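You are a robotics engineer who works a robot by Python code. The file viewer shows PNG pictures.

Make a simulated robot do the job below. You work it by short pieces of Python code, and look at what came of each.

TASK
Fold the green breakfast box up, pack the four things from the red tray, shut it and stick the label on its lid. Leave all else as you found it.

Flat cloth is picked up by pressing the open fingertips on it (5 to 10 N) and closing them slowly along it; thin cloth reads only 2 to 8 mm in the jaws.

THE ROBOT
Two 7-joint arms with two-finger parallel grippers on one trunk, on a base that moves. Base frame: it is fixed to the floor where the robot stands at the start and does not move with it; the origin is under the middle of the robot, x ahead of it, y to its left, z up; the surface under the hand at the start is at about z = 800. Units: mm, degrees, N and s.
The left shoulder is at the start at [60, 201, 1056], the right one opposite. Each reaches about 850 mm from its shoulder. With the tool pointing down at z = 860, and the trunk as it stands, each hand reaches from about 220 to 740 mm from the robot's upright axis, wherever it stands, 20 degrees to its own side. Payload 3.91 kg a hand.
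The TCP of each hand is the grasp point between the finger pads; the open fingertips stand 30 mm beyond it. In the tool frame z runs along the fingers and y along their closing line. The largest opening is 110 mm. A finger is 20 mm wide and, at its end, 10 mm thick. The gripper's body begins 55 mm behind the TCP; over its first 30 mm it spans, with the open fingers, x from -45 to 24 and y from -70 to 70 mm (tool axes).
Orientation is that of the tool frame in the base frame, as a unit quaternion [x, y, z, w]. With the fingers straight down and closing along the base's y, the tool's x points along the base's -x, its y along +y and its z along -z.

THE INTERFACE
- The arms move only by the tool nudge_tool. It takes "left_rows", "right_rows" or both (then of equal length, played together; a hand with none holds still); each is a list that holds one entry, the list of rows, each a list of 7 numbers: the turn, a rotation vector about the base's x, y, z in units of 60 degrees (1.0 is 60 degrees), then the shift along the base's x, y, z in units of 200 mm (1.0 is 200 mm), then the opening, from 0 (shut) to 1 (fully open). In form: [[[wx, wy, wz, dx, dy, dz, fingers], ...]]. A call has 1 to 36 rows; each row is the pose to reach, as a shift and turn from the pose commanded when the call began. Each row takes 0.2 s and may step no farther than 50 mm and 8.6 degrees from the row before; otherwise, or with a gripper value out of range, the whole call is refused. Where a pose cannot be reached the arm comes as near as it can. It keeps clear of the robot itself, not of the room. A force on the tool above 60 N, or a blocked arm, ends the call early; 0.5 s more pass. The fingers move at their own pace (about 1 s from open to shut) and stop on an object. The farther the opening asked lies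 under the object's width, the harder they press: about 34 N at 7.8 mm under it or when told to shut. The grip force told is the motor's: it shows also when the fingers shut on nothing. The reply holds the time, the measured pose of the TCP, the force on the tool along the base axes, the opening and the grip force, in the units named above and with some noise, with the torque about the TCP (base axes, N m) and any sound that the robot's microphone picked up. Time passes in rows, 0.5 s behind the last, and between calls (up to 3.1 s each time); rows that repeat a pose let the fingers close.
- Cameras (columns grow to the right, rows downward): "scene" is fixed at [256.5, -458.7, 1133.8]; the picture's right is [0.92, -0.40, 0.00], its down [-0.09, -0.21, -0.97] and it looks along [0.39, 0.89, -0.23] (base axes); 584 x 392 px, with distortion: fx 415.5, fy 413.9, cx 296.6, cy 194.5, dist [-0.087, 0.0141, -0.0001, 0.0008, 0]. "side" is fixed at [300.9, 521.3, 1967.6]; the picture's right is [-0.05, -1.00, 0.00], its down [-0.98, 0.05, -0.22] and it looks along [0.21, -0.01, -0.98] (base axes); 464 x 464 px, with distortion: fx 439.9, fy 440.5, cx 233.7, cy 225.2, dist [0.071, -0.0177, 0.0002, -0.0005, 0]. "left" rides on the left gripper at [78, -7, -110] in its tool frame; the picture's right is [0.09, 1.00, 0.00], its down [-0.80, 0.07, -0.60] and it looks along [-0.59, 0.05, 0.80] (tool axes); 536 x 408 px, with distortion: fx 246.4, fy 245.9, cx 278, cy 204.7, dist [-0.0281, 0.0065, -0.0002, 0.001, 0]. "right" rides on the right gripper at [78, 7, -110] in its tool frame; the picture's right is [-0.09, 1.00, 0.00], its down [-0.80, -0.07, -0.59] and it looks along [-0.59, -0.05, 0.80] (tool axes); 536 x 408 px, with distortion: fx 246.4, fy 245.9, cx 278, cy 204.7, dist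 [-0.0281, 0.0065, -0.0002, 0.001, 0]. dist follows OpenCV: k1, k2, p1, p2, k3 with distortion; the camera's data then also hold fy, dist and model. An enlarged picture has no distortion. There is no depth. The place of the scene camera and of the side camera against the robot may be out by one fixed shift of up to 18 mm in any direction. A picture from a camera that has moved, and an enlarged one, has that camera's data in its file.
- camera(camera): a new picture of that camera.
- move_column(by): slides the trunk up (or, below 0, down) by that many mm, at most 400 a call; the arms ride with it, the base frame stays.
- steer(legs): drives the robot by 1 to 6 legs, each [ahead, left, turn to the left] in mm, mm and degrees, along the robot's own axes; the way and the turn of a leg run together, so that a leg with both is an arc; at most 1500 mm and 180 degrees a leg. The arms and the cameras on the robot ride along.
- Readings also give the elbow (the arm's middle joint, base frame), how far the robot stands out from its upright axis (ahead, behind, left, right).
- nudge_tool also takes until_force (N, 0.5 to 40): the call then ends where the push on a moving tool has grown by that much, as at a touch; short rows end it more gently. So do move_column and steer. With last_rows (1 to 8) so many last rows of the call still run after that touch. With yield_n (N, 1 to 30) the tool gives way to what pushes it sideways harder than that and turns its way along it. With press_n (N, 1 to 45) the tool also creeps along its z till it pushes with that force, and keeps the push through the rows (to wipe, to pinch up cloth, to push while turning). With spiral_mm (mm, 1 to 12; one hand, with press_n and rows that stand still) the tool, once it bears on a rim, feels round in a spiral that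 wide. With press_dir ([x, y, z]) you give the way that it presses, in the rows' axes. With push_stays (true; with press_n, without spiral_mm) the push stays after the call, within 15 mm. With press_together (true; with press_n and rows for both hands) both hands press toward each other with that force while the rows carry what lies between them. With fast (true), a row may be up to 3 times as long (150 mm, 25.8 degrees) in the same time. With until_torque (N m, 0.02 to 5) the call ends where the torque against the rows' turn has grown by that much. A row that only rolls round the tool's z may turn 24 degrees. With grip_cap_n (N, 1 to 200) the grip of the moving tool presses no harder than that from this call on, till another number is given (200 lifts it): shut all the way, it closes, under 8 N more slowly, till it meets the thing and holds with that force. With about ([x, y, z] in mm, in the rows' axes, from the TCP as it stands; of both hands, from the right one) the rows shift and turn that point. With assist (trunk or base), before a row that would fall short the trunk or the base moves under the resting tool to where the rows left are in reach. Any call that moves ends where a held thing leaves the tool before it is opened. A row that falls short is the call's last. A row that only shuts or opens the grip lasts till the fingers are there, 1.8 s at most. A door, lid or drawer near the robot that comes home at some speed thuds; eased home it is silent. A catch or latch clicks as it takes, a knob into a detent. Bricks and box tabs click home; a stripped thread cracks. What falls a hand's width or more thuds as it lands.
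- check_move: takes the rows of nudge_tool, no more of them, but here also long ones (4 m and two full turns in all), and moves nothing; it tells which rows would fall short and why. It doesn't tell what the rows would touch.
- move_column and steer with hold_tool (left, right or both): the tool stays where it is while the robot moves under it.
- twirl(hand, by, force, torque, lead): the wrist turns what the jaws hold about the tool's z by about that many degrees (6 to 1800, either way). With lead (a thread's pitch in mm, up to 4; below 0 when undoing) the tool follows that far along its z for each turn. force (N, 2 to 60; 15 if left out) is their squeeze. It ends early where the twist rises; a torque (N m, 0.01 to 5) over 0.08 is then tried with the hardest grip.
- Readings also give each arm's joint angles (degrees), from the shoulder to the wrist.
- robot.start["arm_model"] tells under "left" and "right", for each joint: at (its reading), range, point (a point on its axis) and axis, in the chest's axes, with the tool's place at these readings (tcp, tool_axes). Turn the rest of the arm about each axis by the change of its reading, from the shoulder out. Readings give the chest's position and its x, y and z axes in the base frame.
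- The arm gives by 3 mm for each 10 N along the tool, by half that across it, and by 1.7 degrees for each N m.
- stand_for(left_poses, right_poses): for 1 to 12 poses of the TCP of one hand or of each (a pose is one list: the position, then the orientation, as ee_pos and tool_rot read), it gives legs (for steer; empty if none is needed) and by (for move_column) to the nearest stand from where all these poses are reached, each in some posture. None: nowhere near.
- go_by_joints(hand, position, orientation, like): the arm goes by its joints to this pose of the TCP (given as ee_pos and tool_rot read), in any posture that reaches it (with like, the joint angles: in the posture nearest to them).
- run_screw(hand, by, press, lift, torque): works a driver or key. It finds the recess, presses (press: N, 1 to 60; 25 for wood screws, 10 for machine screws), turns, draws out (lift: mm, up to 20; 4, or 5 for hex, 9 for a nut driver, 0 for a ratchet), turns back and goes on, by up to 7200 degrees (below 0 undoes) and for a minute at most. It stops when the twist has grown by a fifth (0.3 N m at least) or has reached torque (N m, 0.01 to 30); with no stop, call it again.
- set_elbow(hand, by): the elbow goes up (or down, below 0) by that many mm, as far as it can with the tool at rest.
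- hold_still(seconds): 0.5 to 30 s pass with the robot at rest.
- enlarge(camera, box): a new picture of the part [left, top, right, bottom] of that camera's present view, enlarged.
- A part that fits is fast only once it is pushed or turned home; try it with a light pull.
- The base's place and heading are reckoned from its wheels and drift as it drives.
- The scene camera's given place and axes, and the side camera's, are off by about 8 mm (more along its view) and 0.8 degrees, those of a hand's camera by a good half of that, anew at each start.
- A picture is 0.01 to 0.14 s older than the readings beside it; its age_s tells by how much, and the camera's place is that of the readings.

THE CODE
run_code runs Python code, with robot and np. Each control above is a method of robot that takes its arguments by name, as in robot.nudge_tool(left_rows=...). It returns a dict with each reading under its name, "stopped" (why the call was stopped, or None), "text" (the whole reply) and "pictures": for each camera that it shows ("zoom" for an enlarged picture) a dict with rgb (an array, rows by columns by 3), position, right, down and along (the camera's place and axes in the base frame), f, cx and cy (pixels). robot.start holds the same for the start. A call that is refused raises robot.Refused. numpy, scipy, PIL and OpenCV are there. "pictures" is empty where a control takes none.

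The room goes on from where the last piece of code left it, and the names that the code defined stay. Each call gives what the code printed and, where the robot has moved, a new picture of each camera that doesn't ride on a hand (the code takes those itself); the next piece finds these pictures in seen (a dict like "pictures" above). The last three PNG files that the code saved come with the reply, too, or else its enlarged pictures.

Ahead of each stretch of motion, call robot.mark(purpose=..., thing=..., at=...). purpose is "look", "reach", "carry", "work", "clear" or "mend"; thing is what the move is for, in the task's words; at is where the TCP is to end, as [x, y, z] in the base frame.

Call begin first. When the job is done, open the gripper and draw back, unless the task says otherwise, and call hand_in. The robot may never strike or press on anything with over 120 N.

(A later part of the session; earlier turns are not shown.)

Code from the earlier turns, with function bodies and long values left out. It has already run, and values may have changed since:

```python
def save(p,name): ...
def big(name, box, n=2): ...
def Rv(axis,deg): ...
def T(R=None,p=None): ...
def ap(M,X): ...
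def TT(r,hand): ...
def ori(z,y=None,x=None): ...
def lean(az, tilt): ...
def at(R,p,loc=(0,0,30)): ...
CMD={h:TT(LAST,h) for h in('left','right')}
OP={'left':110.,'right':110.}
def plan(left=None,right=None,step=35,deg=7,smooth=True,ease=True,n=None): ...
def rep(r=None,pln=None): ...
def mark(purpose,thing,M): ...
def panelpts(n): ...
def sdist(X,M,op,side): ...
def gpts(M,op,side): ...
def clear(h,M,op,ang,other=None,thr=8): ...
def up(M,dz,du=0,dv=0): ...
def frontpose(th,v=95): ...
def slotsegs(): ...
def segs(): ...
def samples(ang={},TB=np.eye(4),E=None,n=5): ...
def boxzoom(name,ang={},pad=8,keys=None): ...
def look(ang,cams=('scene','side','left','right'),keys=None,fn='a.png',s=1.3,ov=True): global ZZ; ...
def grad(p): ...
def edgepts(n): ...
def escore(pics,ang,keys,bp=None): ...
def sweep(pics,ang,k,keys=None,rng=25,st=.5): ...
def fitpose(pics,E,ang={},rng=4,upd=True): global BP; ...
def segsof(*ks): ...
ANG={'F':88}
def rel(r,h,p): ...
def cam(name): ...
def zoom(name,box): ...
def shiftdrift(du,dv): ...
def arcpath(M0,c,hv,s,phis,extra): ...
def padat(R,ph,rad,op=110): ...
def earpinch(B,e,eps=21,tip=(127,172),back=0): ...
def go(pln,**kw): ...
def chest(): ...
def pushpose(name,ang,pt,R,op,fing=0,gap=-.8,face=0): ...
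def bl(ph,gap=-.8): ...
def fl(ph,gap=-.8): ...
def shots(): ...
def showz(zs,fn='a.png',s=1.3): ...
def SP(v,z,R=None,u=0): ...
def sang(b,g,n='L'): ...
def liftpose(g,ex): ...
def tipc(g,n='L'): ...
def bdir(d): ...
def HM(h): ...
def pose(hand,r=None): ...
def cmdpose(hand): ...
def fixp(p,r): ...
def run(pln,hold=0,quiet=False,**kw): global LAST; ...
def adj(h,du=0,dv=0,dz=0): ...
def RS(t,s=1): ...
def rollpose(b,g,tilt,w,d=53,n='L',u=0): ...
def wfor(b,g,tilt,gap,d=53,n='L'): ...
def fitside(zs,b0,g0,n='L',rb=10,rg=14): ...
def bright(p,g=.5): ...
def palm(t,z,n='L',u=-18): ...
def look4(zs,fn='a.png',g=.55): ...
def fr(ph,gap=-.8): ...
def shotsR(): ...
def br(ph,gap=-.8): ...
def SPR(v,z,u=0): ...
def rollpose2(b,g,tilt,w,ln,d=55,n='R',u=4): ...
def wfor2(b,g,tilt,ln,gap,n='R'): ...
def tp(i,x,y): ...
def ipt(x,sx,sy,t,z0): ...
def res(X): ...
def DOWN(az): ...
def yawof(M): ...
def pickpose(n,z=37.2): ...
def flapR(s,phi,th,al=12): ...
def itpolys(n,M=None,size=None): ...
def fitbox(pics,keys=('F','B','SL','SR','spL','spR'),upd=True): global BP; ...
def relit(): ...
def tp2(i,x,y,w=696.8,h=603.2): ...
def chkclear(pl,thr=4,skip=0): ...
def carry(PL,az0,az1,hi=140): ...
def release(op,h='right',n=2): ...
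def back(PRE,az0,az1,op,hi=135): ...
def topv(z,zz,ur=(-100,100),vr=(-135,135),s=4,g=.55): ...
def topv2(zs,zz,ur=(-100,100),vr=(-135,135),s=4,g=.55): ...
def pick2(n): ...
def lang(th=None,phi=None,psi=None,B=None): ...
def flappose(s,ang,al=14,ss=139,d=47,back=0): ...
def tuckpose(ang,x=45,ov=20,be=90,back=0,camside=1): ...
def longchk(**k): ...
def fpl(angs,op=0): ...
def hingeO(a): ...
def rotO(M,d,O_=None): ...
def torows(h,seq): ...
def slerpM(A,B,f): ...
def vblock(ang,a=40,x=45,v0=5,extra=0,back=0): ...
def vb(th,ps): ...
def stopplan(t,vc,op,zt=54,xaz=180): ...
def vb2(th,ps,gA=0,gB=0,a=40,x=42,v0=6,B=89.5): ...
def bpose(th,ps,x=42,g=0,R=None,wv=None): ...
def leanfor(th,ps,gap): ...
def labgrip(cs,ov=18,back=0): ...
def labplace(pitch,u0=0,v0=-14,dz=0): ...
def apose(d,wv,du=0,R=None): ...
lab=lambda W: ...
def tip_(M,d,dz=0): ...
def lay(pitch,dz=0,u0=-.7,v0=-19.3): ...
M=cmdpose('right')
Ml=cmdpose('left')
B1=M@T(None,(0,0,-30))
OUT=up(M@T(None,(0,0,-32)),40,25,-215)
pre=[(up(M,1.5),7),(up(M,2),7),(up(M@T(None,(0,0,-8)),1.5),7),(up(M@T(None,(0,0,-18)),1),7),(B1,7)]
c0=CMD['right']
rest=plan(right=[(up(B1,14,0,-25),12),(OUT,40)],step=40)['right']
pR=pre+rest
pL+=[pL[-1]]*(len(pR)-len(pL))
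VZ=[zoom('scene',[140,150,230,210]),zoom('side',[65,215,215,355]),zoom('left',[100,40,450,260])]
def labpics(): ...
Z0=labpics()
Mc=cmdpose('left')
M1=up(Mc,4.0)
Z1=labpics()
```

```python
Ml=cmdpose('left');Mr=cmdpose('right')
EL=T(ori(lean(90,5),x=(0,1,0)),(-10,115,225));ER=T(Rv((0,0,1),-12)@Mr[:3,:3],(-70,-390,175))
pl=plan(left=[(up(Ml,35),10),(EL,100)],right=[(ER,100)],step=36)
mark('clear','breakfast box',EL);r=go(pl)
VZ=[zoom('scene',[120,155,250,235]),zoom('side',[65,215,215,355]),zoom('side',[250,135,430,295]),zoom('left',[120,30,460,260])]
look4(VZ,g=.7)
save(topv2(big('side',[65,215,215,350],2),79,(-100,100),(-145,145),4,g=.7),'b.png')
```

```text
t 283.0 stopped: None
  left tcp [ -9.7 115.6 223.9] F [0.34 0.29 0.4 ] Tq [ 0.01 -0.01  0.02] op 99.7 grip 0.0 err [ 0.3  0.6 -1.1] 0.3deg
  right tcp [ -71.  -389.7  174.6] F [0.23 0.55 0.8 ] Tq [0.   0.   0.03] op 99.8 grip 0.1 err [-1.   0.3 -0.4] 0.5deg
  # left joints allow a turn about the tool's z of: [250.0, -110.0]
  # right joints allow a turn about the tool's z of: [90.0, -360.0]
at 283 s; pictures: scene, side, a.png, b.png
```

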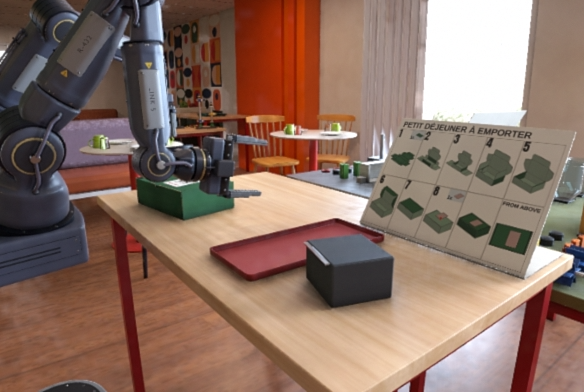

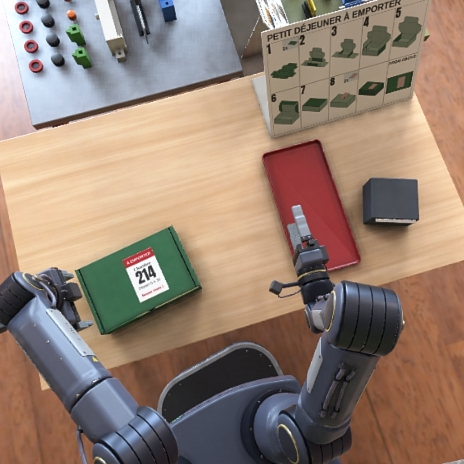

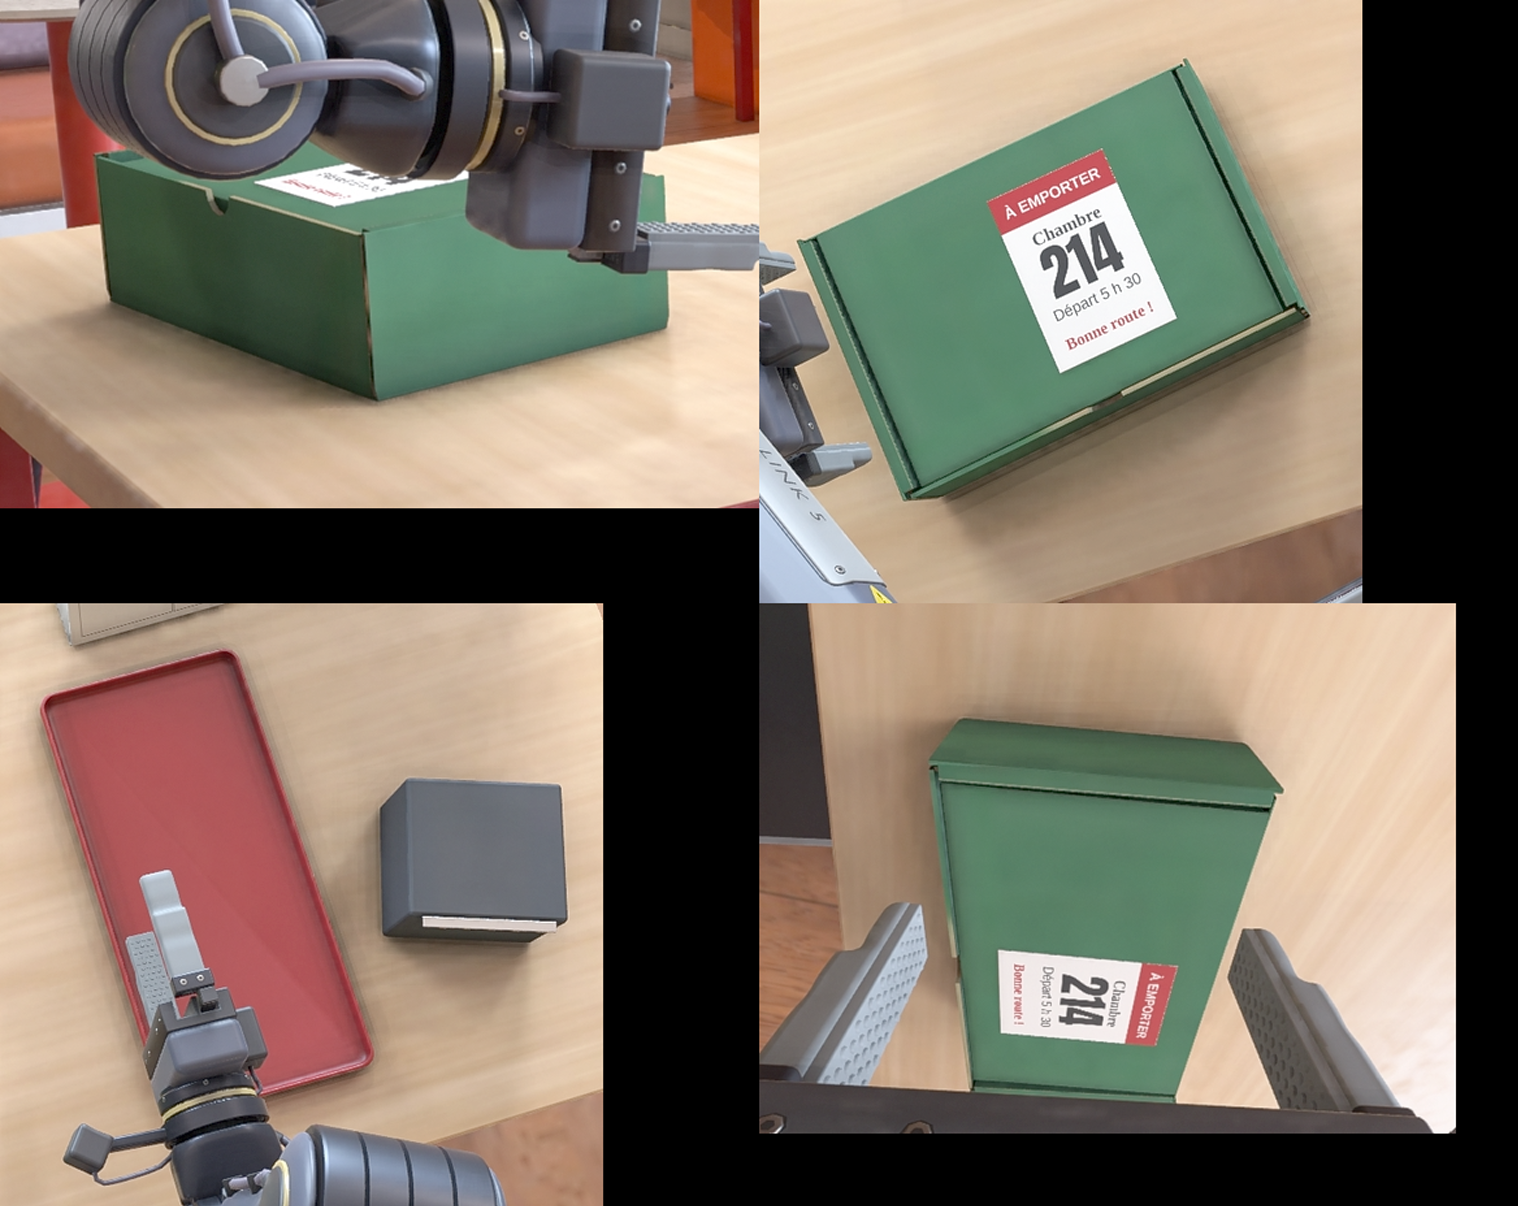

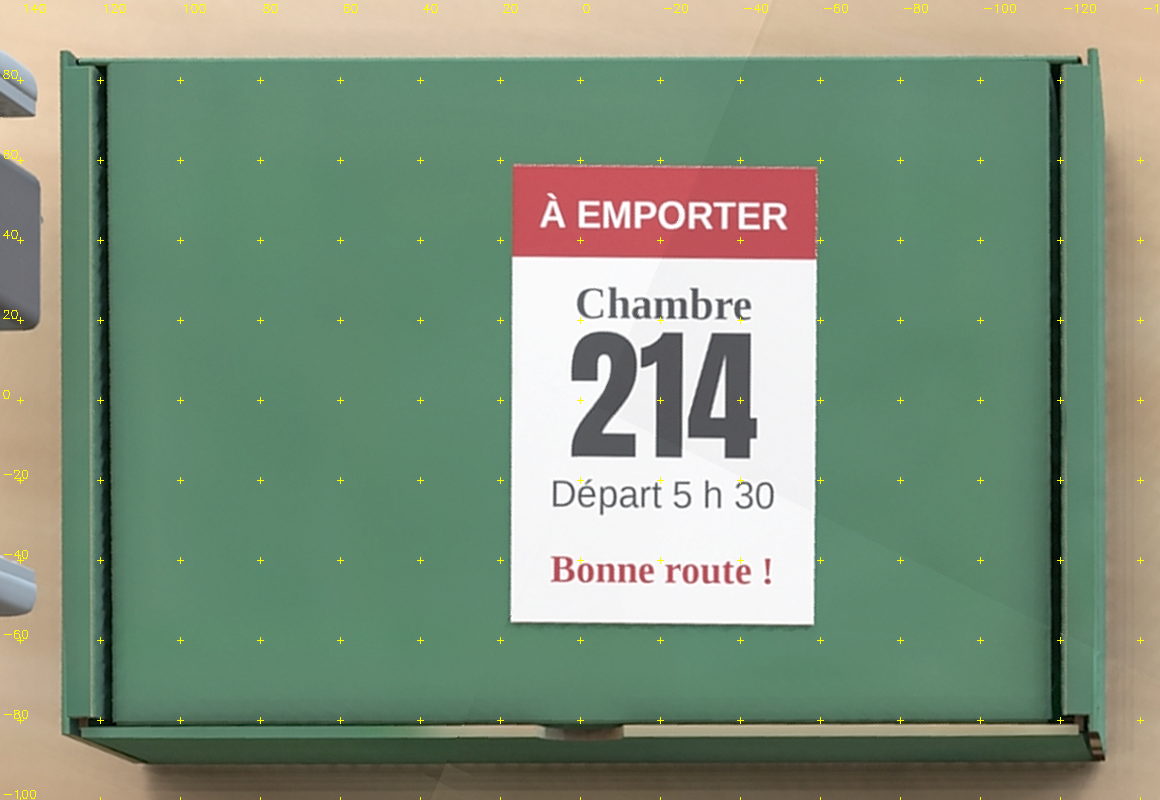

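Request:
hand_in()

```text
Handed in.
```

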